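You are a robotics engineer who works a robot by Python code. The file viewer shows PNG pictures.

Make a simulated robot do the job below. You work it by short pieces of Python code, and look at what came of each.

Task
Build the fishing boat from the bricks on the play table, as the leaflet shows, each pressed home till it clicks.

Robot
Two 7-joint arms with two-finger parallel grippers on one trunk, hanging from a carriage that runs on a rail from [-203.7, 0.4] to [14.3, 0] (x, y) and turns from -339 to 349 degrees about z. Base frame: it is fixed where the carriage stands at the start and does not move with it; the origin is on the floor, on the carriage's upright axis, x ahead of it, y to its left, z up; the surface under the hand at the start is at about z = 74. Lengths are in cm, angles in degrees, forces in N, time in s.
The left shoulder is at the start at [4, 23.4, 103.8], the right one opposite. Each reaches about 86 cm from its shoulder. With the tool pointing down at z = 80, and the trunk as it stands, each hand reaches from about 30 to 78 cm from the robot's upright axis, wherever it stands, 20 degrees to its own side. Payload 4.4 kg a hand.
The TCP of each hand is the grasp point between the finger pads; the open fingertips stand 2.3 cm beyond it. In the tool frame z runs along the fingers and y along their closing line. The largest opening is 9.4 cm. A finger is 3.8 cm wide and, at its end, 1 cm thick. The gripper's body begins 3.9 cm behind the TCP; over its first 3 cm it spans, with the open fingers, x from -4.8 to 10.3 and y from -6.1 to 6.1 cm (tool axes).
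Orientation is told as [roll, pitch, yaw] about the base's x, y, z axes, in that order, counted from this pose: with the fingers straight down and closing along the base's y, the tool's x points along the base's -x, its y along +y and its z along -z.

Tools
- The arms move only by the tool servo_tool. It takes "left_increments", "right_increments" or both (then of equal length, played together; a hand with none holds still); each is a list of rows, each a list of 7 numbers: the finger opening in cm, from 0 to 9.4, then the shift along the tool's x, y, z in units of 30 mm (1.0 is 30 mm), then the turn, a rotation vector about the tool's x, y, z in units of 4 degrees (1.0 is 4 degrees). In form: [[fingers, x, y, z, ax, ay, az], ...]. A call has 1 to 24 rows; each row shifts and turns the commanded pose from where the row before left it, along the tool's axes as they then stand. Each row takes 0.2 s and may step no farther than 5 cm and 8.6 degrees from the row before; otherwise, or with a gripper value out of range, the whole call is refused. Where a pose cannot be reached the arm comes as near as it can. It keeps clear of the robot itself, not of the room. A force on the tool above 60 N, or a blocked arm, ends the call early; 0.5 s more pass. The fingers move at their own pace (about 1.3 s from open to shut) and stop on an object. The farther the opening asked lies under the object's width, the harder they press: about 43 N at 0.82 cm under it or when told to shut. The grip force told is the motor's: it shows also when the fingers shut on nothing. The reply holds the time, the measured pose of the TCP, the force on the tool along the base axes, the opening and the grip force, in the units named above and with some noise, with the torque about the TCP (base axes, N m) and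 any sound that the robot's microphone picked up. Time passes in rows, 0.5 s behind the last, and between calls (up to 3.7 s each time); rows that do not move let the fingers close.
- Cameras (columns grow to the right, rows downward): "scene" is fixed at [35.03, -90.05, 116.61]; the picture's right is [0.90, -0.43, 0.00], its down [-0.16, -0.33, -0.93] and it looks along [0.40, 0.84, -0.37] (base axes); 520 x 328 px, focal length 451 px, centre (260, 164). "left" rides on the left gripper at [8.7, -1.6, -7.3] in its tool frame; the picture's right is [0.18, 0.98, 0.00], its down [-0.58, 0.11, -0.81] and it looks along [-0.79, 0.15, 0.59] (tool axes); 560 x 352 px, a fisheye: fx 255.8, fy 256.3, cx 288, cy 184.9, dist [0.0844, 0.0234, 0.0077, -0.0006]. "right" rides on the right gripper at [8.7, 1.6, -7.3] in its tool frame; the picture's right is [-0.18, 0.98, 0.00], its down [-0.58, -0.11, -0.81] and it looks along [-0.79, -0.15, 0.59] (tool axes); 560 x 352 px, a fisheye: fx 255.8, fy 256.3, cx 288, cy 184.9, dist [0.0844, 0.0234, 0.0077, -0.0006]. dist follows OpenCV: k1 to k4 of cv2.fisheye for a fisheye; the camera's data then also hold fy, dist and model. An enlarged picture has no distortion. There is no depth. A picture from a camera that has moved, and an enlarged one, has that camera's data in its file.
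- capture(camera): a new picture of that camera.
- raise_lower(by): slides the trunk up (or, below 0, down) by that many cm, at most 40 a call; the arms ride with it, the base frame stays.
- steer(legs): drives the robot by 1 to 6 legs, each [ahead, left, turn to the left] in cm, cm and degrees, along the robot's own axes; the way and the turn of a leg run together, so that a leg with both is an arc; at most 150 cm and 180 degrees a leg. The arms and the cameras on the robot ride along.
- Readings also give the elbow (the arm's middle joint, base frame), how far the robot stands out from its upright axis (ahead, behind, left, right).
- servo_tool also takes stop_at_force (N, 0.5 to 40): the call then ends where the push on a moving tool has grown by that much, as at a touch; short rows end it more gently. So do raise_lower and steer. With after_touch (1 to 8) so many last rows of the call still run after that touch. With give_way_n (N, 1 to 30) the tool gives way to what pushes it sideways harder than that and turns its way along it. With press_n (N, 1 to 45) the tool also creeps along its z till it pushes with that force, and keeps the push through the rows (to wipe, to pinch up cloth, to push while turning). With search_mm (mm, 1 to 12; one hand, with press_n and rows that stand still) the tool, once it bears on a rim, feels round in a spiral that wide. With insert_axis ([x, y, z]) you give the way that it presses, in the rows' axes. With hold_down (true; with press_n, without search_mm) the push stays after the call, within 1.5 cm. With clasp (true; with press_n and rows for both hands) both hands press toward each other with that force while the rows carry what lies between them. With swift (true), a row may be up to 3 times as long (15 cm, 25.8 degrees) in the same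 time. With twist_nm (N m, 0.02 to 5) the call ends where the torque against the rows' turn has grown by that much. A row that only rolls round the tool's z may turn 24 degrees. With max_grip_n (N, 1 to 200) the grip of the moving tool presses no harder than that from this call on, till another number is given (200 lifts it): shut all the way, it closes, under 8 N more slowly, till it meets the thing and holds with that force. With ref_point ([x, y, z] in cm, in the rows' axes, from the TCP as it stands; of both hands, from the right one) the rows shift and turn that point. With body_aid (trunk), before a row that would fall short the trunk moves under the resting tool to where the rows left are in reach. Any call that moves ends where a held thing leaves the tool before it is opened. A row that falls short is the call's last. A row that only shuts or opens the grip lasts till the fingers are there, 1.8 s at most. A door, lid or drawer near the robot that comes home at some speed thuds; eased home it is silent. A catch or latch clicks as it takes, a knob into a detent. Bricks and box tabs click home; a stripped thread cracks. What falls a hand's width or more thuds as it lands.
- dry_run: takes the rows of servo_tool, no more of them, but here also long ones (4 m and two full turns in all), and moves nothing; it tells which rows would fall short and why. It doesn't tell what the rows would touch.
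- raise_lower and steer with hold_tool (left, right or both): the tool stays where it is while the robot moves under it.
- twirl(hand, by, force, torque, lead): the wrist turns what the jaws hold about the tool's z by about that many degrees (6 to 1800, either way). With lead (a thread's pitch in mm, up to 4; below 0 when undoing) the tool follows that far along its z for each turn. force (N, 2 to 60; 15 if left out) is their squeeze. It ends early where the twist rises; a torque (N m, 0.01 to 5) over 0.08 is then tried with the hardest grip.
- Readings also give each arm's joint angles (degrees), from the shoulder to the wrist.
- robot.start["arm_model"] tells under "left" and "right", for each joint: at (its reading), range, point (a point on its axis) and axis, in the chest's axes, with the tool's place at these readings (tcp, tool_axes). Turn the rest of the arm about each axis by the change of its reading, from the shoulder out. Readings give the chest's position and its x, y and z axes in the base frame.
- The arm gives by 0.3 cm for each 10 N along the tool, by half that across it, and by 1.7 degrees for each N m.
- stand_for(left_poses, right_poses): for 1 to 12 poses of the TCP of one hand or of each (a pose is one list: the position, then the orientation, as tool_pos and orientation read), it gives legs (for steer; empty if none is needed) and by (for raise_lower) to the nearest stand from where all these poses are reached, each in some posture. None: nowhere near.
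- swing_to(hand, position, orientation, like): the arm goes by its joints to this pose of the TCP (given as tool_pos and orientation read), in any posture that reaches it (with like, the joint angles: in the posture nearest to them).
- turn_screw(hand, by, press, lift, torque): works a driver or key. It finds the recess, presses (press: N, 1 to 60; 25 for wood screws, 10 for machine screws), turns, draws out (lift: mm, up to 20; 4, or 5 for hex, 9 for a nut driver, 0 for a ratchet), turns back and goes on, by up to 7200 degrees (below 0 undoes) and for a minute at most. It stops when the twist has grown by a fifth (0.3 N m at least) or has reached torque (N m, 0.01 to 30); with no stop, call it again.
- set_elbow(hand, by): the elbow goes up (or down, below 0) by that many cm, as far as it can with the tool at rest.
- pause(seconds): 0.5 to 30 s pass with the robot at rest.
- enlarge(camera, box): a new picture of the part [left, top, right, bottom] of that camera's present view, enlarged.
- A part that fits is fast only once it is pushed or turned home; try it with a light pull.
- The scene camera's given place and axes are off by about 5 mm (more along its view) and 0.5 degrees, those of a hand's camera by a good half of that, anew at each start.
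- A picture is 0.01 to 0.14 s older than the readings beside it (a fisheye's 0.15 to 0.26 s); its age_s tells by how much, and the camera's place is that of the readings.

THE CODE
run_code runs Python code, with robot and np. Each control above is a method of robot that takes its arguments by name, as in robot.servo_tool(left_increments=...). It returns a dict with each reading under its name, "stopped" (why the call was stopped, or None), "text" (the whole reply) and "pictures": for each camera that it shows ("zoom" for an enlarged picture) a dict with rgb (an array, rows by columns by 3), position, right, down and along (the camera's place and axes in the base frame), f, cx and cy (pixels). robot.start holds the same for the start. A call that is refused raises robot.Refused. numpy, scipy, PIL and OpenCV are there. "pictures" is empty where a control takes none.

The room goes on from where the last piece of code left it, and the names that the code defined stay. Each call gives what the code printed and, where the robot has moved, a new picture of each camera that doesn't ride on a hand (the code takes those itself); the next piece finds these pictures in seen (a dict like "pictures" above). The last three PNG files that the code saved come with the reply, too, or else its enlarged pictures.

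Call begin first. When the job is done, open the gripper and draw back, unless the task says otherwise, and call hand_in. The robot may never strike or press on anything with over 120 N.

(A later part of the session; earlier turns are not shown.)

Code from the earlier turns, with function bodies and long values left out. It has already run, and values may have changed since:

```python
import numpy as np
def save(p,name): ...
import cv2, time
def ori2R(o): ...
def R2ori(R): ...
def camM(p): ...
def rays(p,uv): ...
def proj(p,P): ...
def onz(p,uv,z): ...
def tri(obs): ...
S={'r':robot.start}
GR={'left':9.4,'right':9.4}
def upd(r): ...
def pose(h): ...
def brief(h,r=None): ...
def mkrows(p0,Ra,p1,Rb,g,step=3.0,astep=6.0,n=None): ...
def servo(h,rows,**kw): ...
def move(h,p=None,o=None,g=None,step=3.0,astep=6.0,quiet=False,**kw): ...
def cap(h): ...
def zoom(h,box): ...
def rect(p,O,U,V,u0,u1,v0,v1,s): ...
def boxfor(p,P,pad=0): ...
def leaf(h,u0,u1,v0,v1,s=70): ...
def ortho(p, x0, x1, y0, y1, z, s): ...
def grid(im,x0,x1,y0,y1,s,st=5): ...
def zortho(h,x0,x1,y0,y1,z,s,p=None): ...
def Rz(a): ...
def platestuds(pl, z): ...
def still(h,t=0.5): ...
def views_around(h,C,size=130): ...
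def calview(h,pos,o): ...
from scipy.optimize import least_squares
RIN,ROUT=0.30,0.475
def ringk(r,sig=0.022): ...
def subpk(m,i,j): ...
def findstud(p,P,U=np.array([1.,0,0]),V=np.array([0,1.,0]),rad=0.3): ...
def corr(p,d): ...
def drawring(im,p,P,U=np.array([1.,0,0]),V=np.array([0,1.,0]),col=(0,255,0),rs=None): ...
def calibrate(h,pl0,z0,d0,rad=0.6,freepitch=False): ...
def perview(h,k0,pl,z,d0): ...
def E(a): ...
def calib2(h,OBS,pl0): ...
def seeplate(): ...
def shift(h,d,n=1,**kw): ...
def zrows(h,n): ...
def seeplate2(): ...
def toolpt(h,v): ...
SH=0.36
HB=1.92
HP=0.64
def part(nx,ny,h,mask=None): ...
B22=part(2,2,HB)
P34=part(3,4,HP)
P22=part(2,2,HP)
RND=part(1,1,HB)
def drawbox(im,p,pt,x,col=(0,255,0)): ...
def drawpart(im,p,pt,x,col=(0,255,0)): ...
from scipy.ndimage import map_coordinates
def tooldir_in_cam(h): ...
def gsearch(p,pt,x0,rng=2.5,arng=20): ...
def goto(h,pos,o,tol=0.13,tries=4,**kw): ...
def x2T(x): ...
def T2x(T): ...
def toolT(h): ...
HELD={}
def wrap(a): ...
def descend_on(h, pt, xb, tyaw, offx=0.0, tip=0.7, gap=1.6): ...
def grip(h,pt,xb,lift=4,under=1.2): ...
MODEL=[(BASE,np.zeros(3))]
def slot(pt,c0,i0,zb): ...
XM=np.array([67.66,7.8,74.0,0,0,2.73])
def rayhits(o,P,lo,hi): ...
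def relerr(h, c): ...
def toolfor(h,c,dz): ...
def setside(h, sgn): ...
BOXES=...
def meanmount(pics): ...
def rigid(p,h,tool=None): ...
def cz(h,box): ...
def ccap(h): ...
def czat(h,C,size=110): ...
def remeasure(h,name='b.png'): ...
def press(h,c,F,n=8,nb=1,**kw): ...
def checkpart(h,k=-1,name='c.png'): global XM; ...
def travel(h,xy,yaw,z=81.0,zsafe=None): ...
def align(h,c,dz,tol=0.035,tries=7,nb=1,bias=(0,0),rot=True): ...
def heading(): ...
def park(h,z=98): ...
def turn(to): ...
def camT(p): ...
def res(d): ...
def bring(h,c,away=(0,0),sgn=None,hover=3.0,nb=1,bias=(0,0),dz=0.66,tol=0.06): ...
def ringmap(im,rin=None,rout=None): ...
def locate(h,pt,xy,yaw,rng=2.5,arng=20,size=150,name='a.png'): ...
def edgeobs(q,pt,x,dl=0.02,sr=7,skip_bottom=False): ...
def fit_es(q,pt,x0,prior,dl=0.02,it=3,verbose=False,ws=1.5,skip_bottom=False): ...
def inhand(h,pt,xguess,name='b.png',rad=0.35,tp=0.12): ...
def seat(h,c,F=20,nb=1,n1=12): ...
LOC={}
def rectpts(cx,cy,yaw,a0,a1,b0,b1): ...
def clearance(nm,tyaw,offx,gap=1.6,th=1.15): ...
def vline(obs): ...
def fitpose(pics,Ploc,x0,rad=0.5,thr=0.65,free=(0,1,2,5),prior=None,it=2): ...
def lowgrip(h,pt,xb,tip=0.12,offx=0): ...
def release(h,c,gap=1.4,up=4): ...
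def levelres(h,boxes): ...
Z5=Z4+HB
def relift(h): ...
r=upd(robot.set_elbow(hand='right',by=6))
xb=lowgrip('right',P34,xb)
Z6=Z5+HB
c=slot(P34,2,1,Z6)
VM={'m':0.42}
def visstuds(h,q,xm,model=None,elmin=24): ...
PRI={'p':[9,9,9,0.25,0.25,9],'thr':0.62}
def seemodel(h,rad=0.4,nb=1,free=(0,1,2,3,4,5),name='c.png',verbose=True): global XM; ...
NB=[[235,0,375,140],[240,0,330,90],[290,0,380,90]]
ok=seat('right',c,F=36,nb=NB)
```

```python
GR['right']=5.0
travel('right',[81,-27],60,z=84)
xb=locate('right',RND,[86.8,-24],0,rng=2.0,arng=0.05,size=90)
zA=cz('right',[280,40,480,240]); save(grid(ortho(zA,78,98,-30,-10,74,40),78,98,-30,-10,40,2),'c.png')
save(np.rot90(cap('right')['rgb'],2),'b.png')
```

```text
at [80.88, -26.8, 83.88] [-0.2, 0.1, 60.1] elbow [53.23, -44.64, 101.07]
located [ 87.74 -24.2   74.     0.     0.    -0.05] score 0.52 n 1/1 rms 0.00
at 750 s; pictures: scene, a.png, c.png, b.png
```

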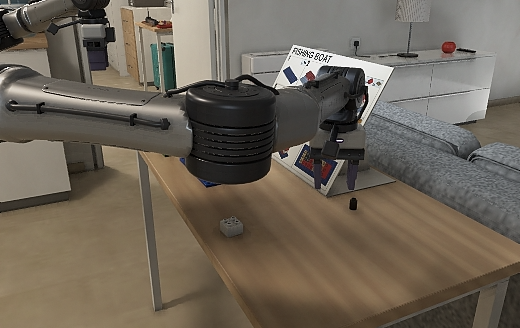

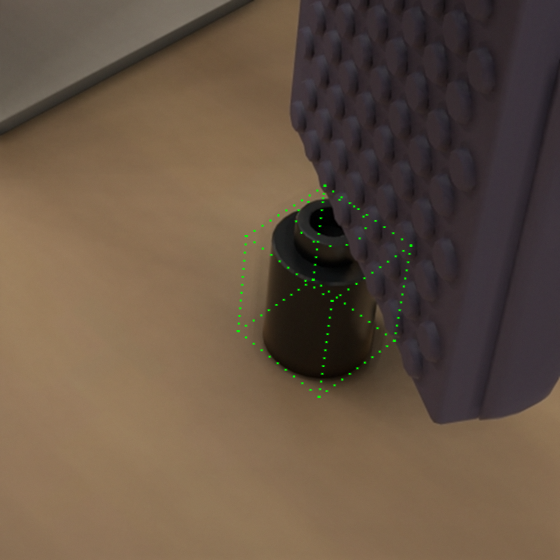

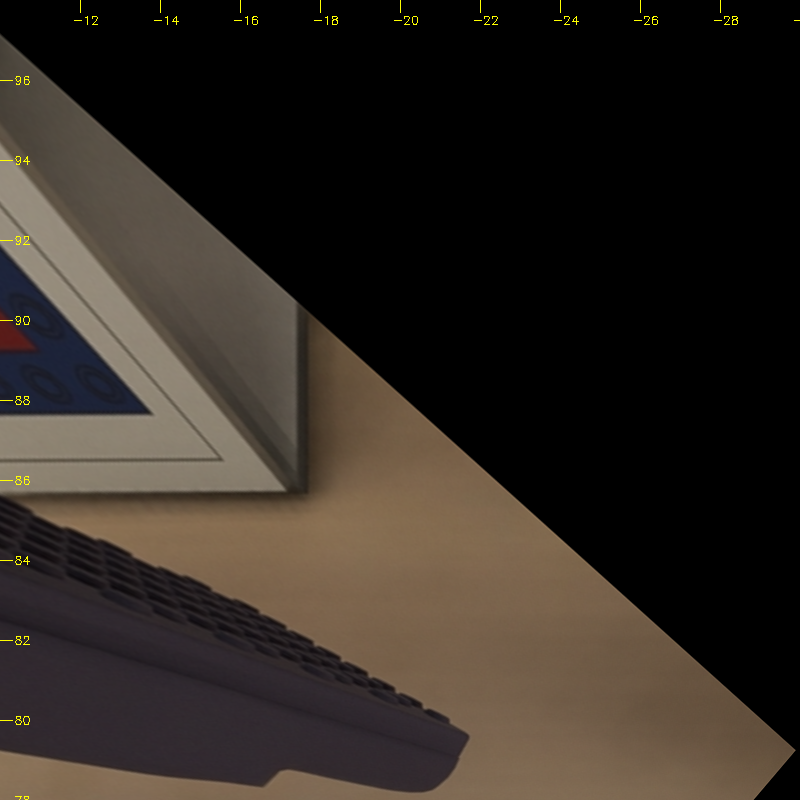

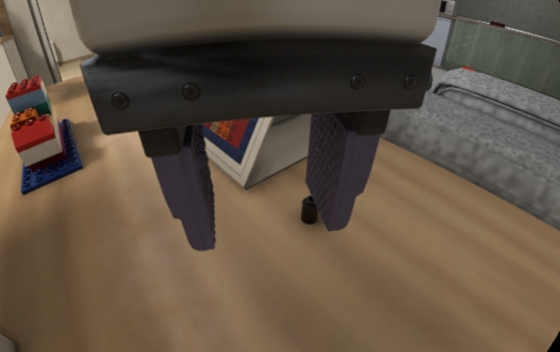

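```python
GR['right']=3.8
r=move('right',[87.7,-24.2,80.5],[0,0,60],stop_at_force=5,step=1.5); still('right')
xb=locate('right',RND,[87.74,-24.2],0,rng=0.8,arng=0.05,size=90)
xb=descend_on('right',RND,xb,60,offx=0,tip=0.72,gap=2.0)
```

```text
right t 753.8 pos [87.67, -24.16, 80.52] ori [0.1, -0.2, 60.3] F [0.2, -0.1, -0.1] T [-0.01, 0.02, 0.0] w 3.79 gf 0.0 stop None
    ["right joints allow a turn about the tool's z of: [200.0, -140.0]"]
located [ 87.71 -24.25  74.     0.     0.    -0.05] score 0.83 n 1/1 rms 0.00
located [ 87.89 -24.29  74.     0.     0.    -3.05] score 0.83 n 1/1 rms 0.00
located [ 87.8  -24.35  74.     0.     0.    -6.05] score 0.79 n 1/1 rms 0.00
  err in tool [ 0.05 -0.07  0.11] yaw -0.2
at 758 s; pictures: scene, a.png
```

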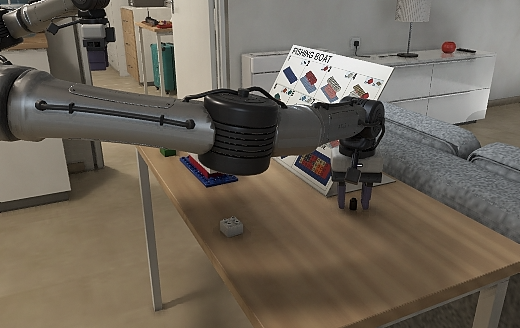

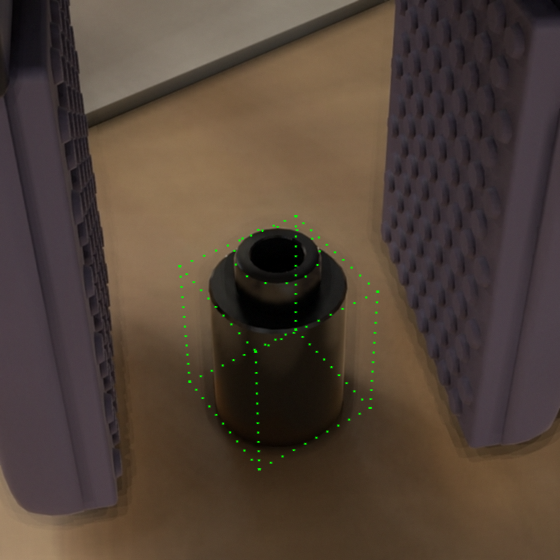

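```python
def cylpts(q,x,r):
    R=E(x[3:]); o=R.T@(q['position']-x[:3]); a0=np.arctan2(o[1],o[0]); ph=np.arccos(r/np.hypot(o[0],o[1]))
    out=[]
    for a in a0+np.linspace(-1.15,1.15,15): out.append((0,a,0.0,1))
    for s in (1,-1):
        for zz in np.linspace(0.3,1.7,8): out.append((1,a0+s*ph,zz,0))
        for da in np.linspace(1.7,2.15,4): out.append((2,a0+s*da,HB,1))
    return out
def cylfit(q,x0,r0=0.78,kinds=(0,1,2),fixr=False,prior=(1,1,1)):
    x=np.array(x0,float); r=r0
    g=cv2.GaussianBlur(q['rgb'].astype(np.float32).mean(2),(0,0),0.8)
    for it in range(3):
        R=E(x[3:]); ob=[]
        for k,a,zz,circ in cylpts(q,x,r):
            if k not in kinds: continue
            u=np.array([np.cos(a),np.sin(a),0]); P=u*r+[0,0,zz]; d=np.array([-u[1],u[0],0]) if circ else np.array([0,0,1.])
            uv=proj(q,np.array([P,P+0.02*d])@R.T+x[:3]); tv=uv[1]-uv[0]; tv/=np.linalg.norm(tv); nv=np.array([-tv[1],tv[0]])
            cen=proj(q,R@[0,0,1.0]+x[:3])[0]
            if nv@(uv[0]-cen)<0: nv=-nv
            ss=np.arange(-12,12.1,0.25) if it==0 else np.arange(-5,5.1,0.25); pts=uv[0]+ss[:,None,None]*nv+np.arange(-3,4)[None,:,None]*tv
            pr=map_coordinates(g,[pts[...,1],pts[...,0]],order=1).mean(1); gr=np.gradient(pr); i=gr.argmax()
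            if 0<i<len(ss)-1 and gr[i]>0.3: ob.append((u,zz,uv[0]+ss[i]*nv,nv))
        f=findstud(q,R@[0,0,HB+SH]+x[:3],R[:,0],R[:,1],0.25)
        U=np.array([o[0] for o in ob]);ZZ=np.array([[0,0,o[1]] for o in ob]);UV=np.array([o[2] for o in ob]);NV=np.array([o[3] for o in ob])
        def res(v):
            rr=r0 if fixr else v[3]
            return np.r_[((proj(q,(U*rr+ZZ)@R.T+v[:3])-UV)*NV).sum(1),3*(proj(q,R@[0,0,HB+SH]+v[:3])[0]-f[0]),(v[:3]-x0[:3])/prior]
        s=least_squares(res,np.r_[x[:3],r],loss='soft_l1'); x[:3]=s.x[:3]; r=r0 if fixr else s.x[3]
    print('cyl',x[:3],'r %.3f n %d res %.2f stud %.2f'%(r,len(ob),np.median(np.abs(s.fun)),f[1])); return x,r
def drawcyl(im,q,x,r,col=(0,255,0)):
    R=E(x[3:])
    for zz in (0,HB): drawring(im,q,R@[0,0,zz]+x[:3],R[:,0],R[:,1],col,rs=(r,))
    drawring(im,q,R@[0,0,HB+SH]+x[:3],R[:,0],R[:,1],col,rs=(RIN,ROUT))
z=czat('right',xb[:3]+[0,0,1.1],75)
xc,rc=cylfit(z,xb); t,R=pose('right'); print('in tool',R.T@(xc[:3]-t))
im=z['rgb'].copy(); drawcyl(im,z,xc,rc); save(np.rot90(im,2),'a.png')
```

```text
cyl [ 87.62 -24.57  74.24] r 0.736 n 37 res 0.55 stud 0.76
in tool [ 0.33 -0.03  2.83]
at 758 s; pictures: a.png
```

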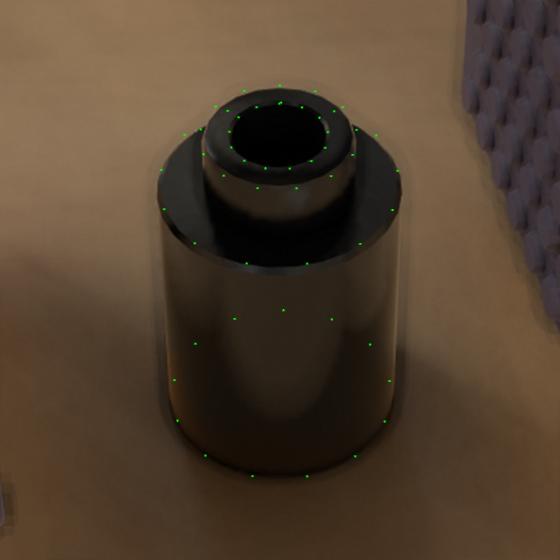

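```python
h='right'
T0=np.linalg.inv(toolT(h))@x2T(np.r_[xb[:3],0,0,R2ori(pose(h)[1])[2]-90]); T0[1,3]=0.045
GR[h]=0.5; servo(h,zrows(h,1),max_grip_n=30); servo(h,zrows(h,3)); brief(h)
t,R=pose(h); move(h,t+[0,0,3],R,step=1.5,quiet=True); move(h,t+[-8,-1,6],R,quiet=True); still(h); brief(h)
HELD[h]=(RND,T0); print(T0[:3,3])
def rndinhand(h,ztool=None,name='b.png'):
    pt,T=HELD[h]; T=T.copy()
    if ztool is not None: T[2,3]=ztool
    for it in range(2):
        W=toolT(h)@T; z=czat(h,(W@[0,0,1.1,1])[:3],75); R=W[:3,:3]
        f=findstud(z,(W@[0,0,HB+SH,1])[:3],R[:,0],R[:,1],0.35)
        W[:3,3]+=f[2]-(W@[0,0,HB+SH,1])[:3]; T=np.linalg.inv(toolT(h))@W
    HELD[h]=(pt,T); print('round in tool',T[:3,3],'score %.2f'%f[1])
    im=z['rgb'].copy(); drawcyl(im,z,T2x(W),0.76); save(np.rot90(im,2),name)
rndinhand(h)
```

```text
right t 760.8 pos [87.77, -24.28, 77.07] ori [-0.1, 0.2, 60.1] F [1.1, -0.5, -0.1] T [0.0, 0.02, 0.0] w 1.45 gf 23.4 stop None
    ["right joints allow a turn about the tool's z of: [200.0, -140.0]"]
right t 763.3 pos [79.65, -25.47, 83.03] ori [-0.2, 0.1, 59.9] F [-0.5, 0.0, 0.1] T [-0.01, 0.0, 0.02] w 1.45 gf 23.5 stop None
[0.05 0.04 3.07]
round in tool [0.04 0.05 3.07] score 0.61
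at 763 s; pictures: scene, b.png
```

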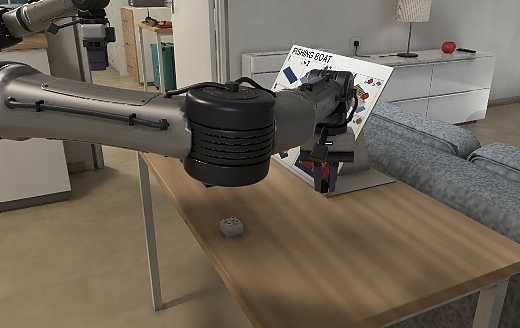

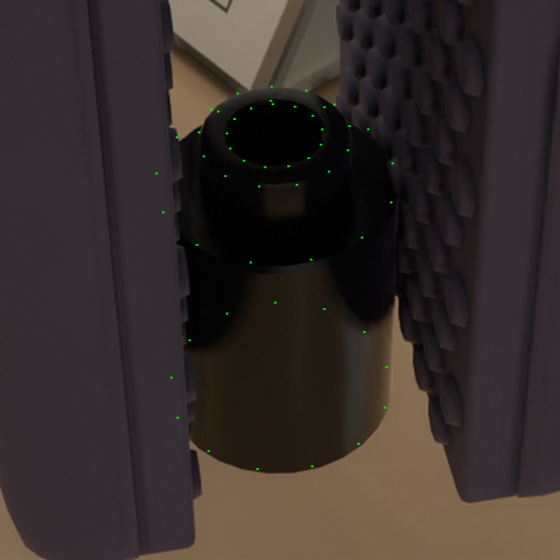

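```python
Z7=Z6+HP
c=slot(RND,5,2,Z7)
VM['m']=0.35; PRI['p']=[9,9,9,0.12,0.12,0.3]
NB=[[225,0,385,160],[235,90,375,230]]
e=bring('right',c,hover=2.0,bias=(0.0,0.02),nb=NB,dz=0.62,tol=0.045)
rndinhand('right'); seemodel('right',nb=NB); print(relerr('right',c))
```

```text
hover [67.89  8.91 88.83] [-0.17  0.23 92.4 ]
at [68.03, 8.85, 88.97] [0.4, -0.1, 92.7] elbow [61.28, -22.95, 102.03]
  rel [ 0.1  -0.06  2.19  0.19  0.43  0.39]
  rel [0.03 0.07 1.96 0.22 0.38 0.44]
  rel [-0.04 -0.01  2.04  0.47 -0.21 -0.12]
  rel [-0.05 -0.01  2.07  0.42 -0.31 -0.12]
  rel [-0.09  0.15  0.52  0.46 -0.23 -0.09]
  rel [ 0.05 -0.02  0.62  0.51 -0.19 -0.09]
  rel [-0.04  0.02  0.52  0.5  -0.21 -0.1 ]
round in tool [0.03 0.05 3.07] score 0.71
model [67.89  7.97 74.12 -0.2   0.01  2.39] n 8 rms 0.09
[-0.04  0.03  0.52  0.5  -0.21 -0.09]
at 774 s; pictures: scene, b.png, c.png
```

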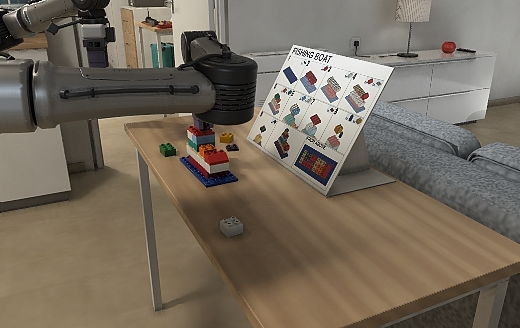

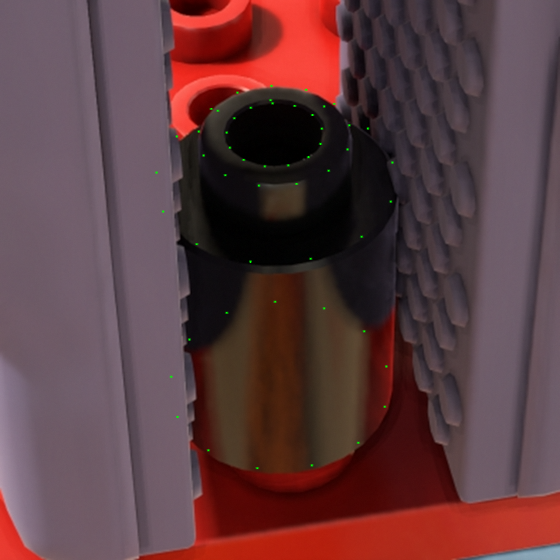

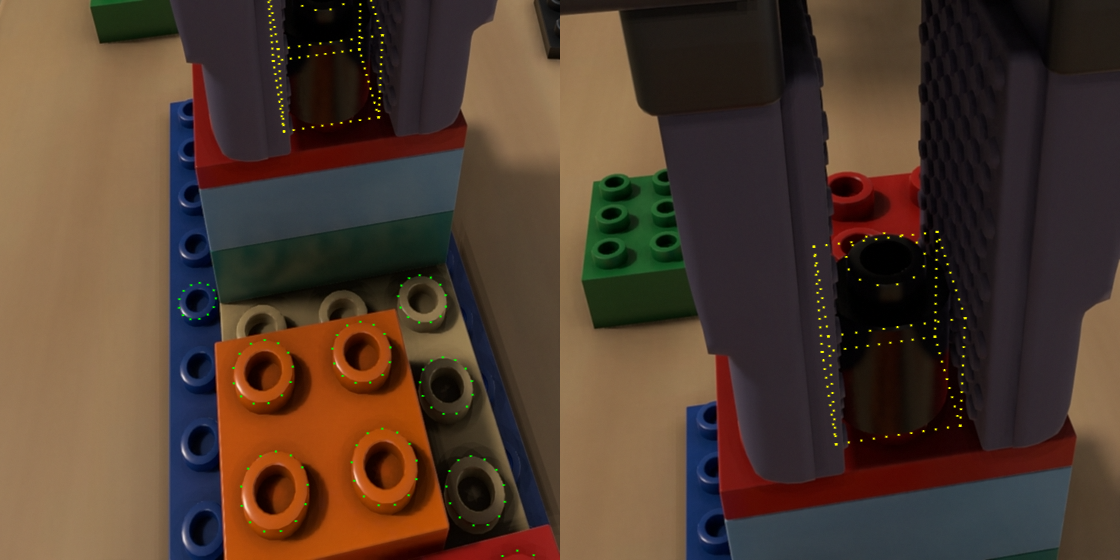

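```python
r,e=press('right',c,4,n=14,nb=NB); rndinhand('right'); print(relerr('right',c))
```

```text
right t 777.2 pos [67.8, 8.88, 86.95] ori [-0.3, -0.4, 92.3] F [-0.4, 0.7, 3.7] T [0.03, -0.02, 0.02] w 1.45 gf 23.2 stop None
    ["right joints allow a turn about the tool's z of: [180.0, -160.0]"]
model [67.78  7.99 74.07 -0.23  0.07  2.44] n 8 rms 0.08
  after 4 N rel [ 0.02  0.04  0.21  0.64 -0.27 -0.14]
round in tool [0.03 0.04 3.07] score 0.70
[ 0.02  0.03  0.21  0.64 -0.27 -0.14]
at 777 s; pictures: scene, c.png, b.png
```

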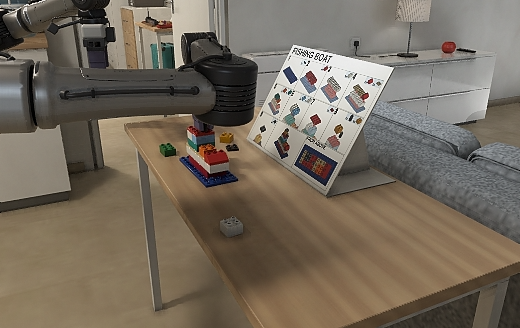

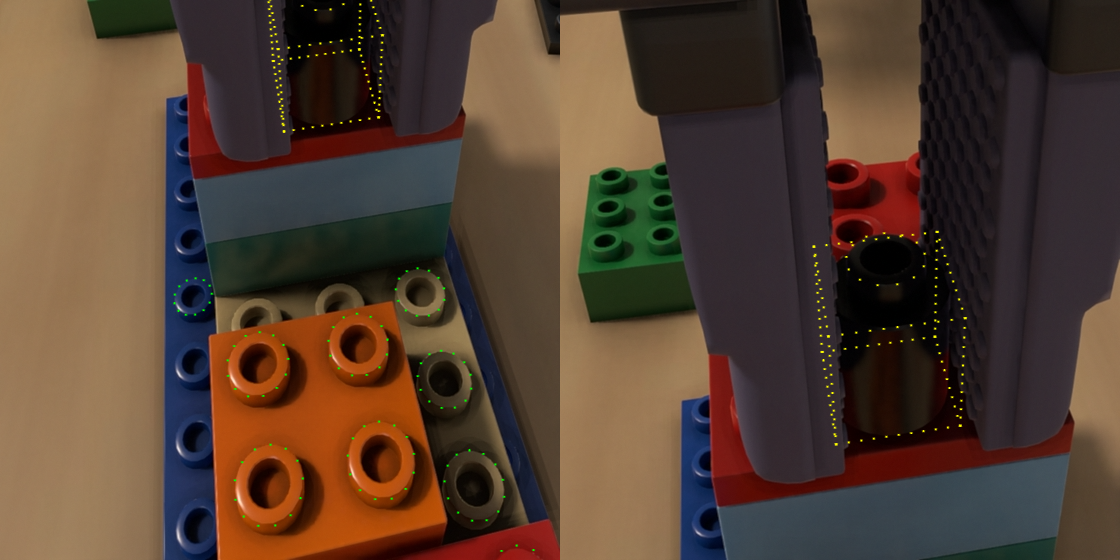

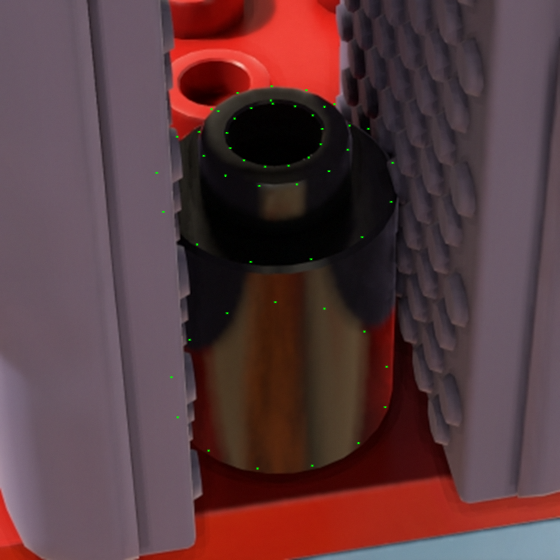

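```python
r,e=press('right',c,9,n=10,nb=NB); rndinhand('right'); print(relerr('right',c))
if 'click' in r['text']:
    release('right',c,gap=1.8); servo('right',zrows('right',1),max_grip_n=200); checkpart('right',name='d.png')
```

```text
right t 779.4 pos [67.79, 8.95, 86.67] ori [-0.1, -0.1, 92.3] F [-0.1, 0.6, 8.8] T [0.01, 0.06, 0.0] w 1.45 gf 23.3 stop None
    ["right joints allow a turn about the tool's z of: [180.0, -160.0]", 'heard: click']
model [67.75  8.04 74.06 -0.25  0.11  2.38] n 8 rms 0.08
  after 9 N rel [ 0.02  0.03 -0.06  0.35 -0.11 -0.08]
round in tool [0.03 0.05 3.07] score 0.70
[ 0.02  0.04 -0.06  0.35 -0.11 -0.08]
eased [-0.3, -0.1, 1.6]
right t 782.5 pos [67.77, 8.92, 86.68] ori [0.0, 0.0, 92.3] F [0.8, 1.6, -0.6] T [0.01, -0.01, 0.0] w 3.44 gf 0.1 stop None
    ["right joints allow a turn about the tool's z of: [180.0, -160.0]"]
right t 784.0 pos [67.75, 8.95, 90.67] ori [0.0, 0.0, 92.3] F [-0.2, -0.6, 0.3] T [-0.05, -0.01, 0.03] w 3.44 gf 0.1 stop None
model [67.57  7.96 74.02 -0.05  0.21  2.46] 28 0.05  part off by [ 0.    0.   -0.01 -0.    0.   -0.  ] 1 0.06
at 784 s; pictures: scene, c.png, b.png, d.png
```

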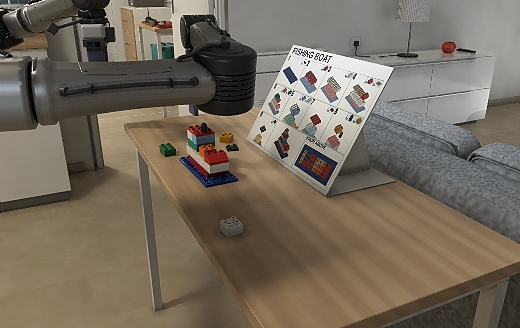

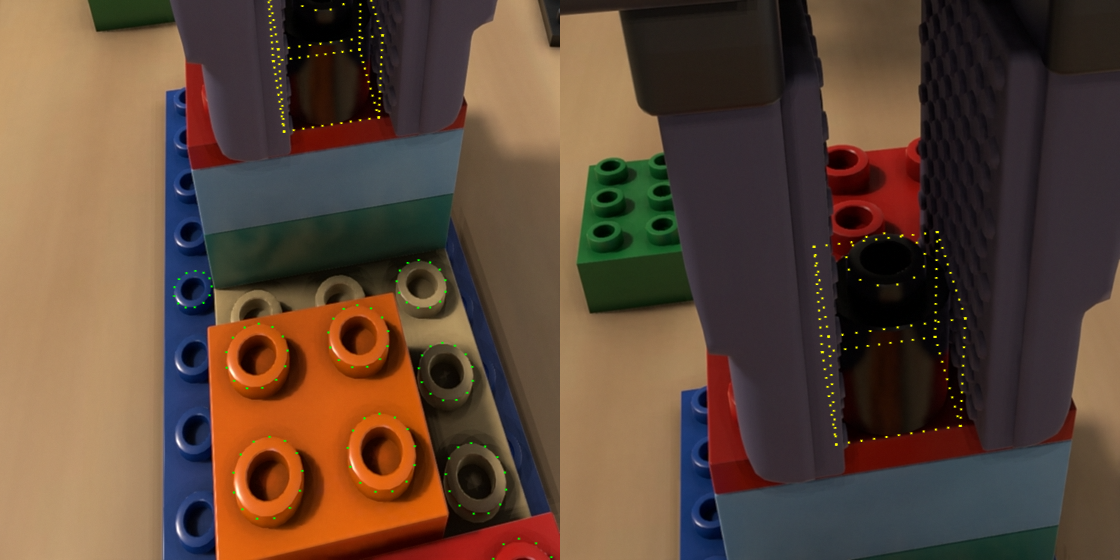

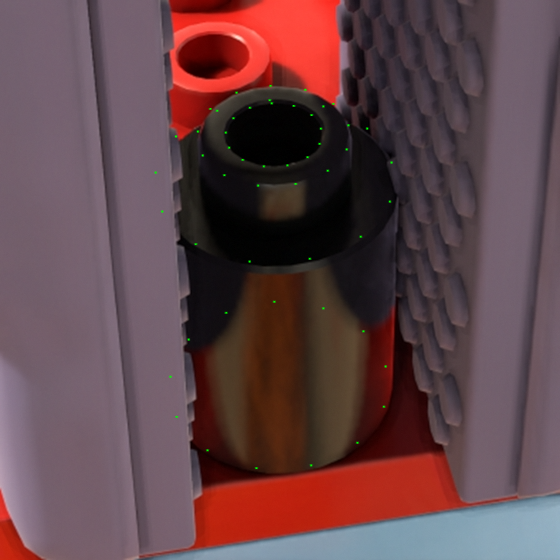

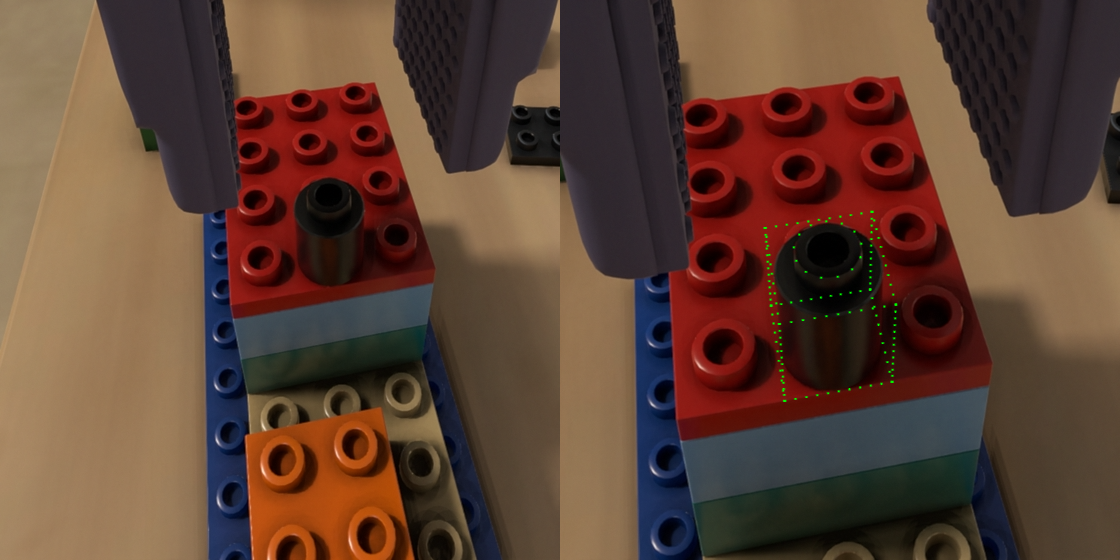

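```python
t,R=pose('right'); move('right',t+[0,0,4],R,quiet=True)
park('right'); turn(-15)
r=upd(robot.set_elbow(hand='left',by=4)); print(r['left_elbow'])
GR['left']=6.5
travel('left',[79.5,25],-42,z=83)
LOC['y']=(B22,locate('left',B22,[80.2,26.25],48,size=120))
try: LOC['k']=(P22,locate('left',P22,[78.3,19.5],0,arng=45,size=120,name='b.png'))
except Exception as ex: print(ex)
save(np.rot90(cap('left')['rgb'],2),'c.png')
```

```text
at [63.28, -14.34, 97.86] [0.0, -0.3, 45.4] elbow [53.33, -44.34, 105.52]
None [13.71, -0.14, -15.0] [13.57, 0.08, 103.19] [63.25, 14.29, 98.03] [49.13, -37.38, 97.88] [53.96, 43.7, 104.11] [25.52, -58.81, 105.58]
[52.93, 44.62, 107.97]
at [79.61, 25.01, 83.31] [-0.3, -0.5, -41.8] elbow [53.57, 44.22, 101.92]
located [80.28 26.33 74.1   0.    0.   48.07] score 0.89 n 4/4 rms 0.03
located [ 79.55  20.9   74.05   0.     0.   -11.02] score 0.45 n 2/4 rms 0.00
poor fit
at 795 s; pictures: scene, a.png, b.png, c.png
```

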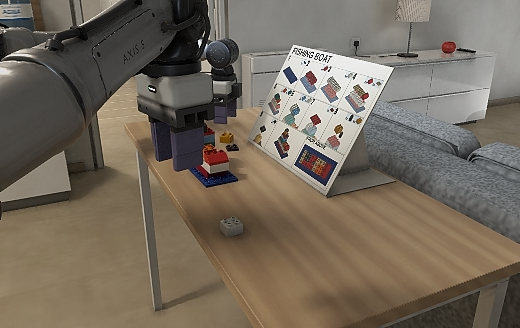

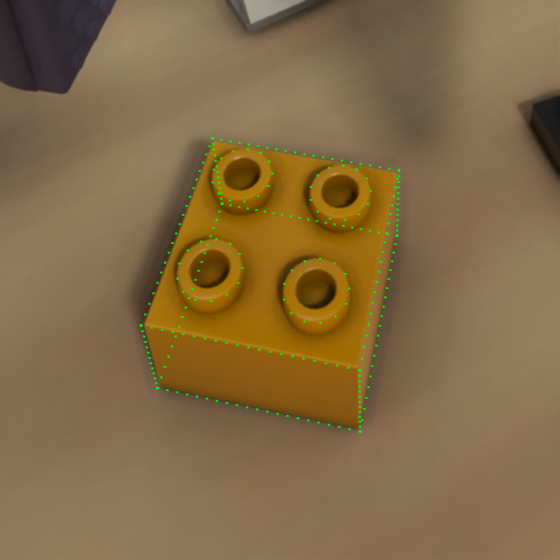

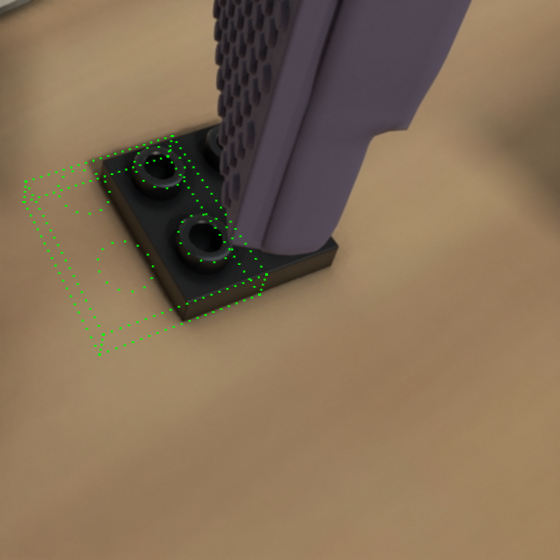

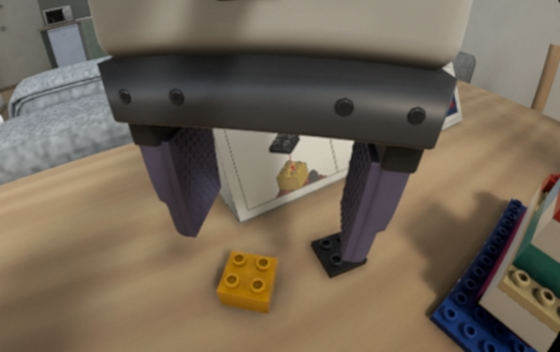

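```python
xb=descend_on('left',B22,LOC['y'][1],-42,offx=0,tip=0.75,gap=1.4)
x=grip('left',B22,xb)
c=slot(B22,2,2,Z7)
NB=[[215,0,375,160],[215,80,355,220]]
VM['m']=0.35; PRI['p']=[9,9,9,0.15,0.15,1]
e=bring('left',c,hover=3.0,bias=(0.01,-0.02),nb=NB,dz=0.62,tol=0.05)
```

```text
located [80.17 26.22 74.01  0.    0.   47.94] score 0.77 n 4/4 rms 0.03
located [80.23 26.19 74.07  0.    0.   48.17] score 0.69 n 4/4 rms 0.05
  err in tool [-0.07 -0.06 -0.04] yaw -0.1
left t 801.0 pos [80.22, 26.29, 77.02] ori [-0.3, 0.0, -41.7] F [-0.6, 0.4, 1.1] T [0.0, 0.0, 0.03] w 3.02 gf 43.6 stop None
    ["left joints allow a turn about the tool's z of: [160.0, -170.0]"]
left t 802.6 pos [80.31, 26.31, 80.88] ori [-0.3, 0.0, -41.7] F [-0.7, -0.5, -0.3] T [0.01, 0.03, -0.01] w 3.02 gf 43.1 stop None
in hand: pos in tool [-0.11 -0.03  2.98] world [80.37 26.2  77.9  -0.15  0.02 48.58] n 4 rms 0.06
hover [68.26 12.91 89.59] [ -0.49   0.1  -87.82]
at [68.35, 12.95, 89.59] [0.1, 0.1, -87.9] elbow [54.79, 42.6, 104.93]
in hand: pos in tool [-0.07 -0.03  2.93] world [68.33 12.88 86.66 -0.05 -0.38  2.45] n 4 rms 0.02
  rel [-0.1  -0.12  2.98  0.01 -0.49 -0.07]
  rel [ 0.03 -0.07  3.09  0.01 -0.47 -0.07]
  rel [ 0.03 -0.07  3.09  0.   -0.47 -0.08]
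  rel [-0.1  -0.06  0.6   0.09 -0.51  0.04]
  rel [-0.04  0.03  0.6   0.15 -0.45  0.04]
  rel [ 0.08 -0.02  0.74  0.11 -0.51  0.03]
  rel [-0.01  0.03  0.62  0.12 -0.5   0.05]
  rel [ 0.02 -0.1   0.62  0.08 -0.44 -0.06]
  rel [ 0.03 -0.1   0.62  0.07 -0.44 -0.04]
  rel [-0.01  0.04  0.72  0.12 -0.51  0.07]
at 816 s; pictures: scene, a.png, b.png, c.png
```

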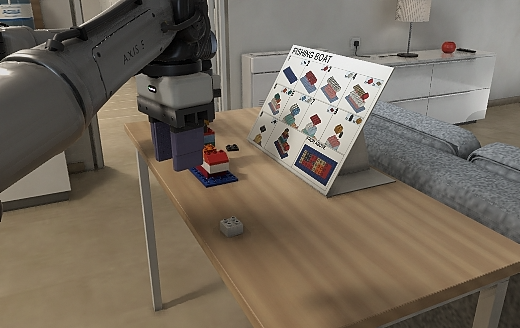

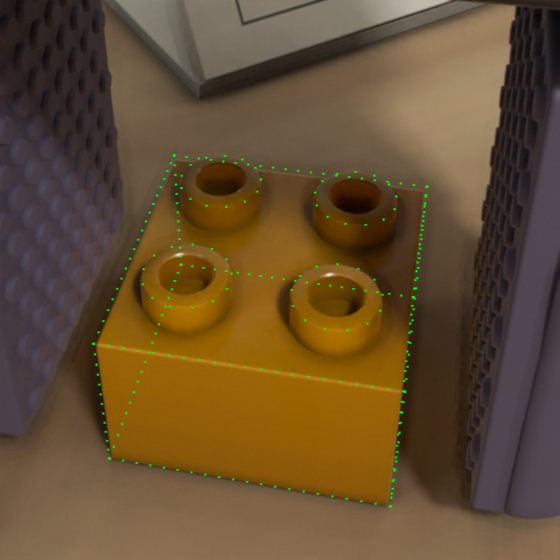

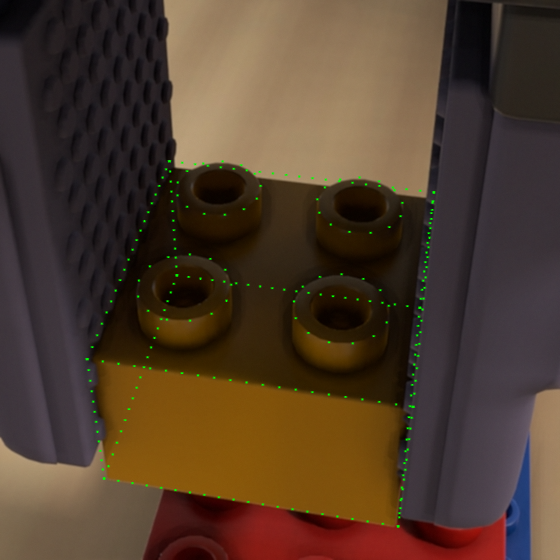

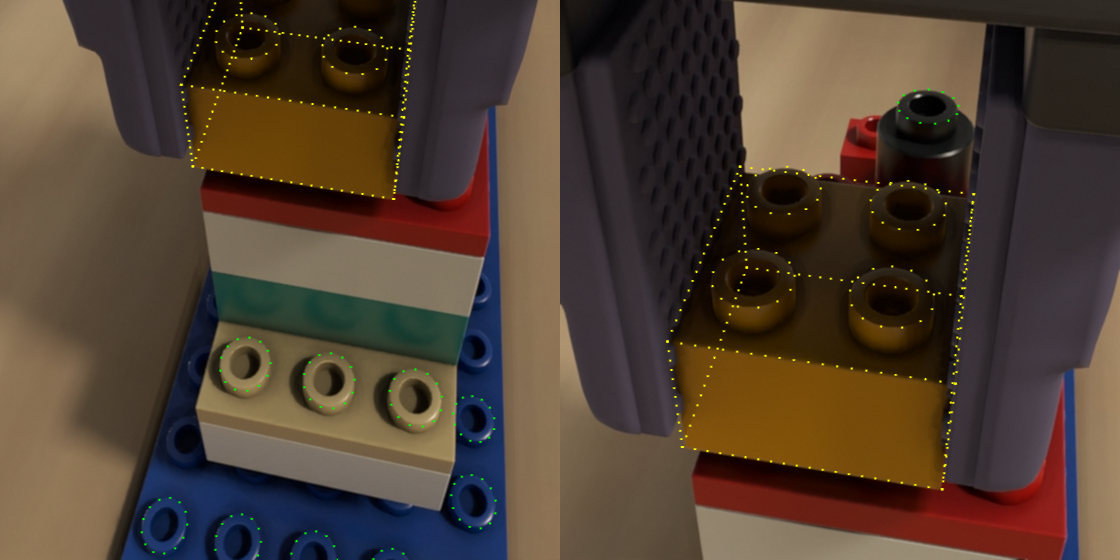

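```python
ok=seat('left',c,F=16,nb=NB); print(ok)
if ok: release('left',c,gap=1.4); checkpart('left',name='d.png')
```

```text
left t 818.8 pos [68.4, 12.99, 86.96] ori [0.0, 0.0, -88.0] F [-1.4, 0.9, 5.2] T [-0.07, 0.03, 0.0] w 3.02 gf 43.0 stop None
    ["left joints allow a turn about the tool's z of: [150.0, -190.0]"]
in hand: pos in tool [-0.06 -0.03  2.92] world [68.37 12.93 84.04 -0.15 -0.26  2.52] n 4 rms 0.03
model [67.76  8.03 74.04 -0.14  0.15  2.34] n 7 rms 0.03
  after 5 N rel [-0.02  0.05  0.41 -0.01 -0.41  0.18]
NOT ENGAGED
False
at 819 s; pictures: scene, b.png, c.png
```

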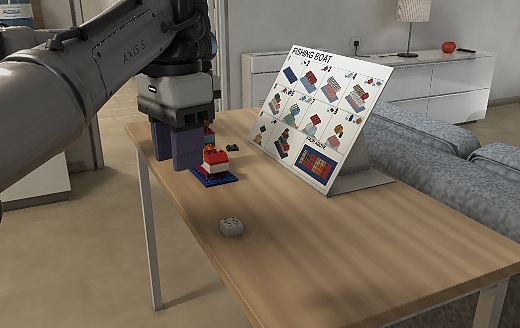

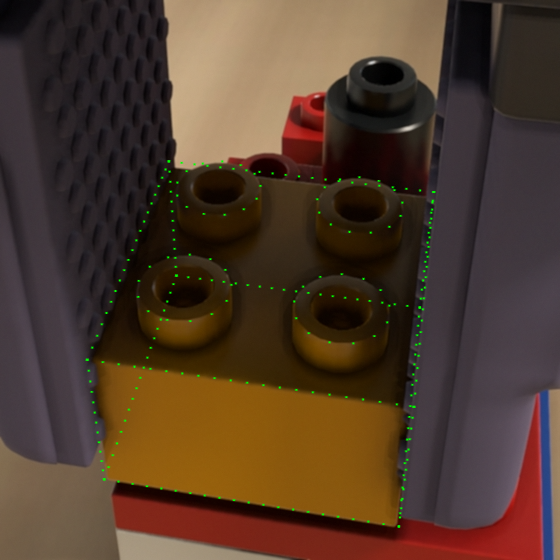

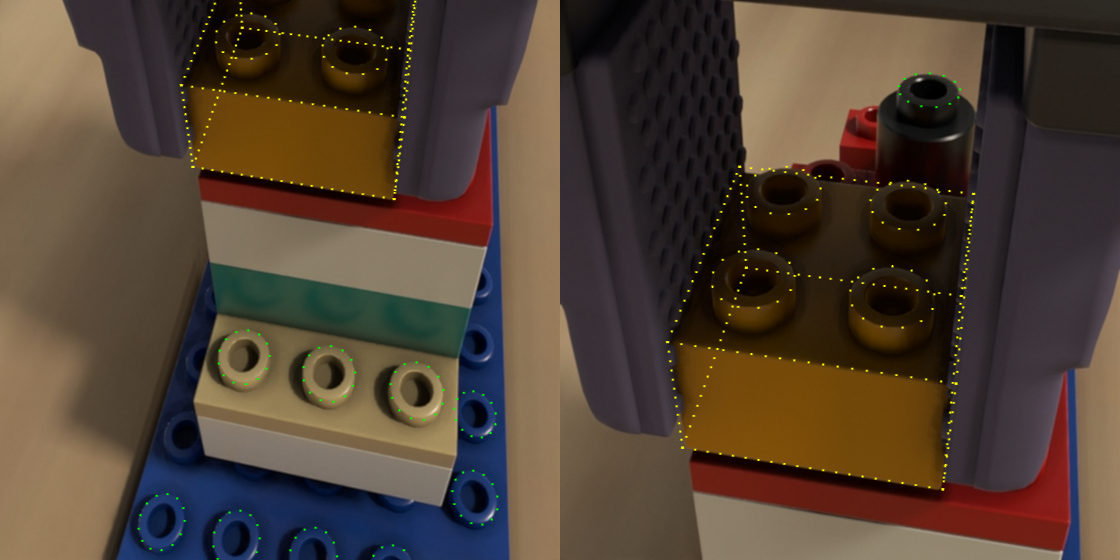

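```python
r,e=press('left',c,16,n=10,nb=NB)
if 'click' in r['text']: release('left',c,gap=1.4); checkpart('left',name='d.png')
```

```text
left t 821.0 pos [68.43, 12.99, 86.95] ori [0.0, -0.2, -88.1] F [-3.7, 0.8, 15.1] T [-0.07, 0.24, -0.01] w 3.02 gf 43.2 stop None
    ["left joints allow a turn about the tool's z of: [150.0, -190.0]"]
in hand: pos in tool [-0.05 -0.03  2.92] world [68.4  12.92 84.03 -0.34 -0.25  2.46] n 4 rms 0.03
model [67.79  8.   74.04 -0.24  0.08  2.29] n 6 rms 0.02
  after 16 N rel [-0.01  0.05  0.41 -0.1  -0.32  0.17]
at 821 s; pictures: scene, b.png, c.png
```

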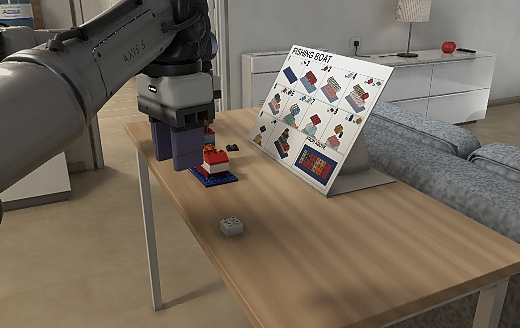

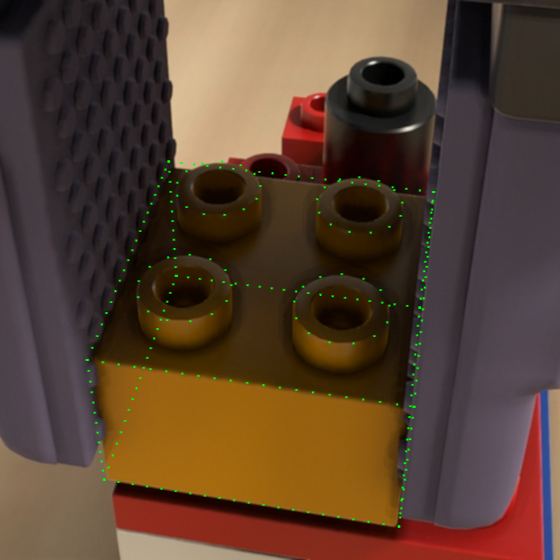

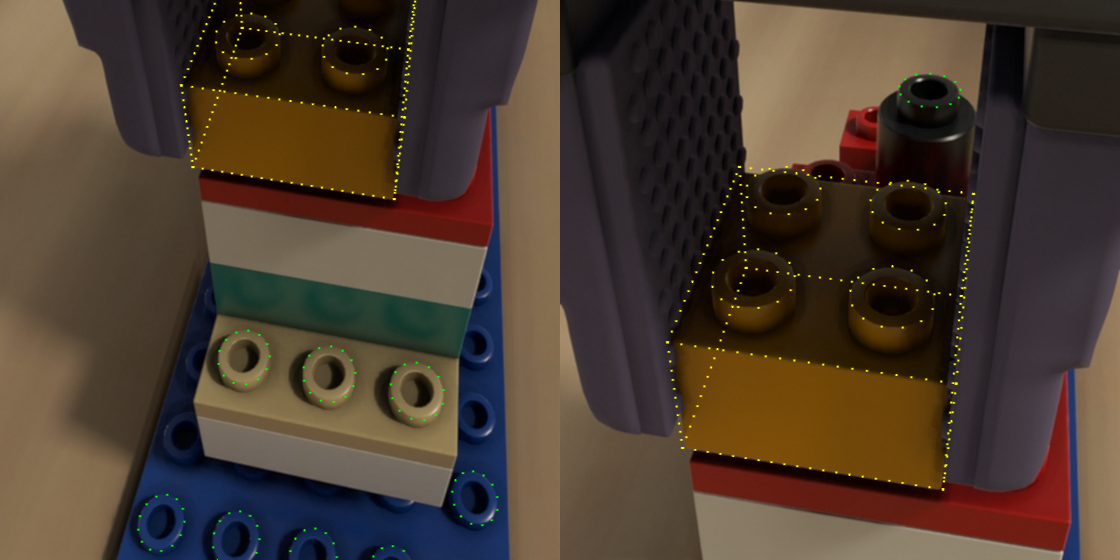

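```python
def relift(h):
    r=servo(h,zrows(h,6),press_n=1); shift(h,(0,0,0.3)); still(h); brief(h)
relift('left')
e=align('left',c,0.62,tol=0.04,tries=9,bias=(0.02,-0.05),nb=NB,rot=False)
r,e=press('left',c,5,n=12,nb=NB)
```

```text
left t 823.4 pos [68.3, 13.12, 87.16] ori [0.2, 0.2, -88.0] F [0.4, 0.3, -0.2] T [-0.03, -0.03, -0.03] w 3.02 gf 42.9 stop None
  rel [-0.11  0.11  0.62  0.13 -0.5   0.3 ]
  rel [ 0.06  0.02  0.62  0.15 -0.46  0.24]
  rel [ 0.02 -0.07  0.71  0.11 -0.46  0.22]
left t 827.9 pos [68.54, 12.85, 86.81] ori [0.2, 0.2, -88.0] F [-0.2, -0.1, 5.1] T [-0.03, 0.0, 0.01] w 3.02 gf 43.6 stop None
    ["left joints allow a turn about the tool's z of: [150.0, -190.0]"]
in hand: pos in tool [-0.05 -0.03  2.91] world [68.52 12.81 83.9   0.07 -0.44  2.57] n 4 rms 0.03
model [67.88  8.02 74.   -0.06  0.03  2.27] n 6 rms 0.02
  after 5 N rel [ 0.02 -0.05  0.3   0.14 -0.47  0.3 ]
at 828 s; pictures: scene, b.png, c.png
```

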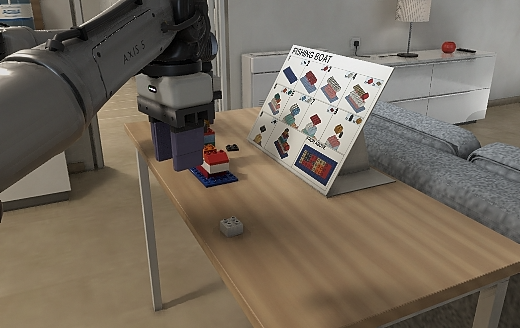

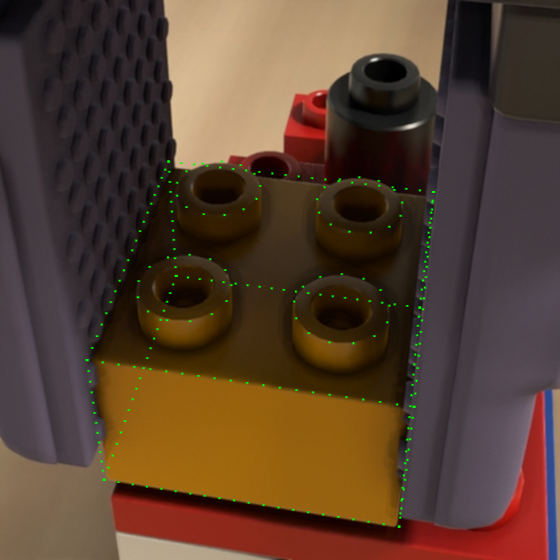

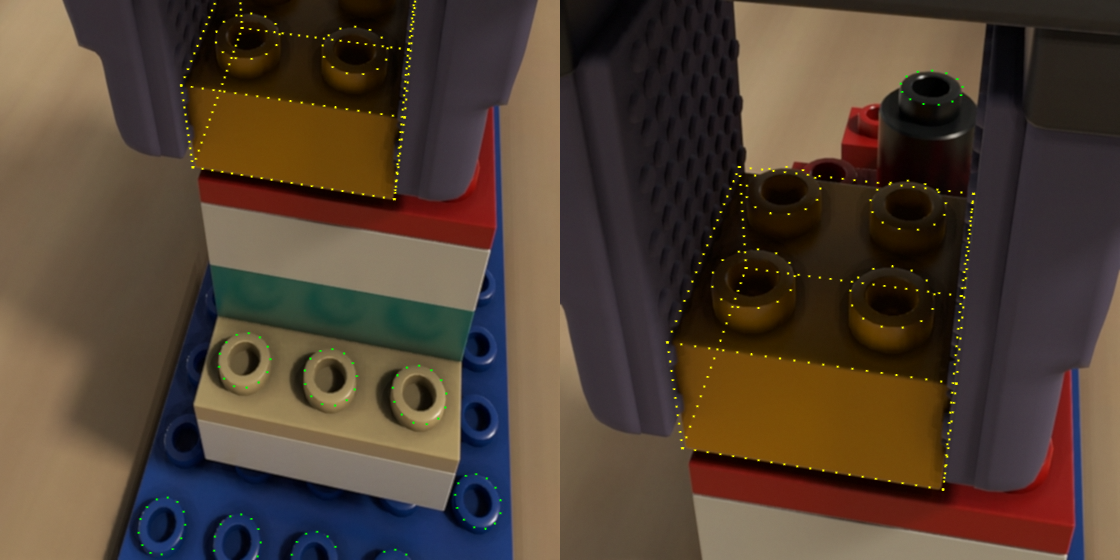

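```python
r,e=press('left',c,16,n=10,nb=NB)
if 'click' in r['text']:
    release('left',c,gap=1.4); checkpart('left',name='d.png')
    travel('left',[79.3,20],-101,z=84)
    r=move('left',[79.25,19.4,80.5],[0,0,-101],step=1,stop_at_force=5); still('left')
    xb=locate('left',P22,[79.25,19.33],-11,size=120,rng=1.2,arng=10)
    save(np.rot90(cap('left')['rgb'],2),'b.png')
```

```text
left t 830.1 pos [68.53, 12.86, 86.53] ori [0.1, 0.2, -88.1] F [-4.3, 0.2, 15.6] T [0.07, 0.22, -0.03] w 3.02 gf 42.8 stop None
    ["left joints allow a turn about the tool's z of: [150.0, -190.0]", 'heard: click']
in hand: pos in tool [-0.05 -0.04  2.91] world [68.5  12.82 83.62  0.07 -0.33  2.48] n 4 rms 0.03
model [67.86  8.02 74.03 -0.12  0.01  2.18] n 6 rms 0.03
  after 16 N rel [ 0.02 -0.05 -0.    0.19 -0.34  0.3 ]
eased [-0.2, -0.3, 2.4]
left t 833.2 pos [68.52, 12.86, 86.54] ori [0.1, 0.2, -88.1] F [0.1, 0.3, -0.2] T [0.0, 0.0, -0.04] w 4.64 gf 0.1 stop None
    ["left joints allow a turn about the tool's z of: [150.0, -190.0]"]
left t 834.7 pos [68.36, 12.83, 90.46] ori [0.1, 0.2, -88.1] F [-0.7, -0.4, 0.1] T [0.0, 0.01, 0.0] w 4.64 gf 0.1 stop None
model [67.71  8.03 74.07 -0.01  0.1   2.18] 26 0.09  part off by [ 0.   -0.    0.03 -0.   -0.    0.01] 4 0.03
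at [79.21, 20.21, 84.03] [0.4, 0.3, -101.2] elbow [55.08, 42.17, 101.93]
left t 840.5 pos [79.39, 19.17, 80.44] ori [-0.2, 0.4, -101.0] F [-0.2, -0.5, 0.4] T [-0.02, 0.03, -0.01] w 4.64 gf 0.0 stop None
    ["left joints allow a turn about the tool's z of: [120.0, -220.0]"]
located [ 79.15  19.44  74.18   0.     0.   -10.73] score 0.75 n 4/4 rms 0.01
at 841 s; pictures: scene, d.png, a.png, b.png
```

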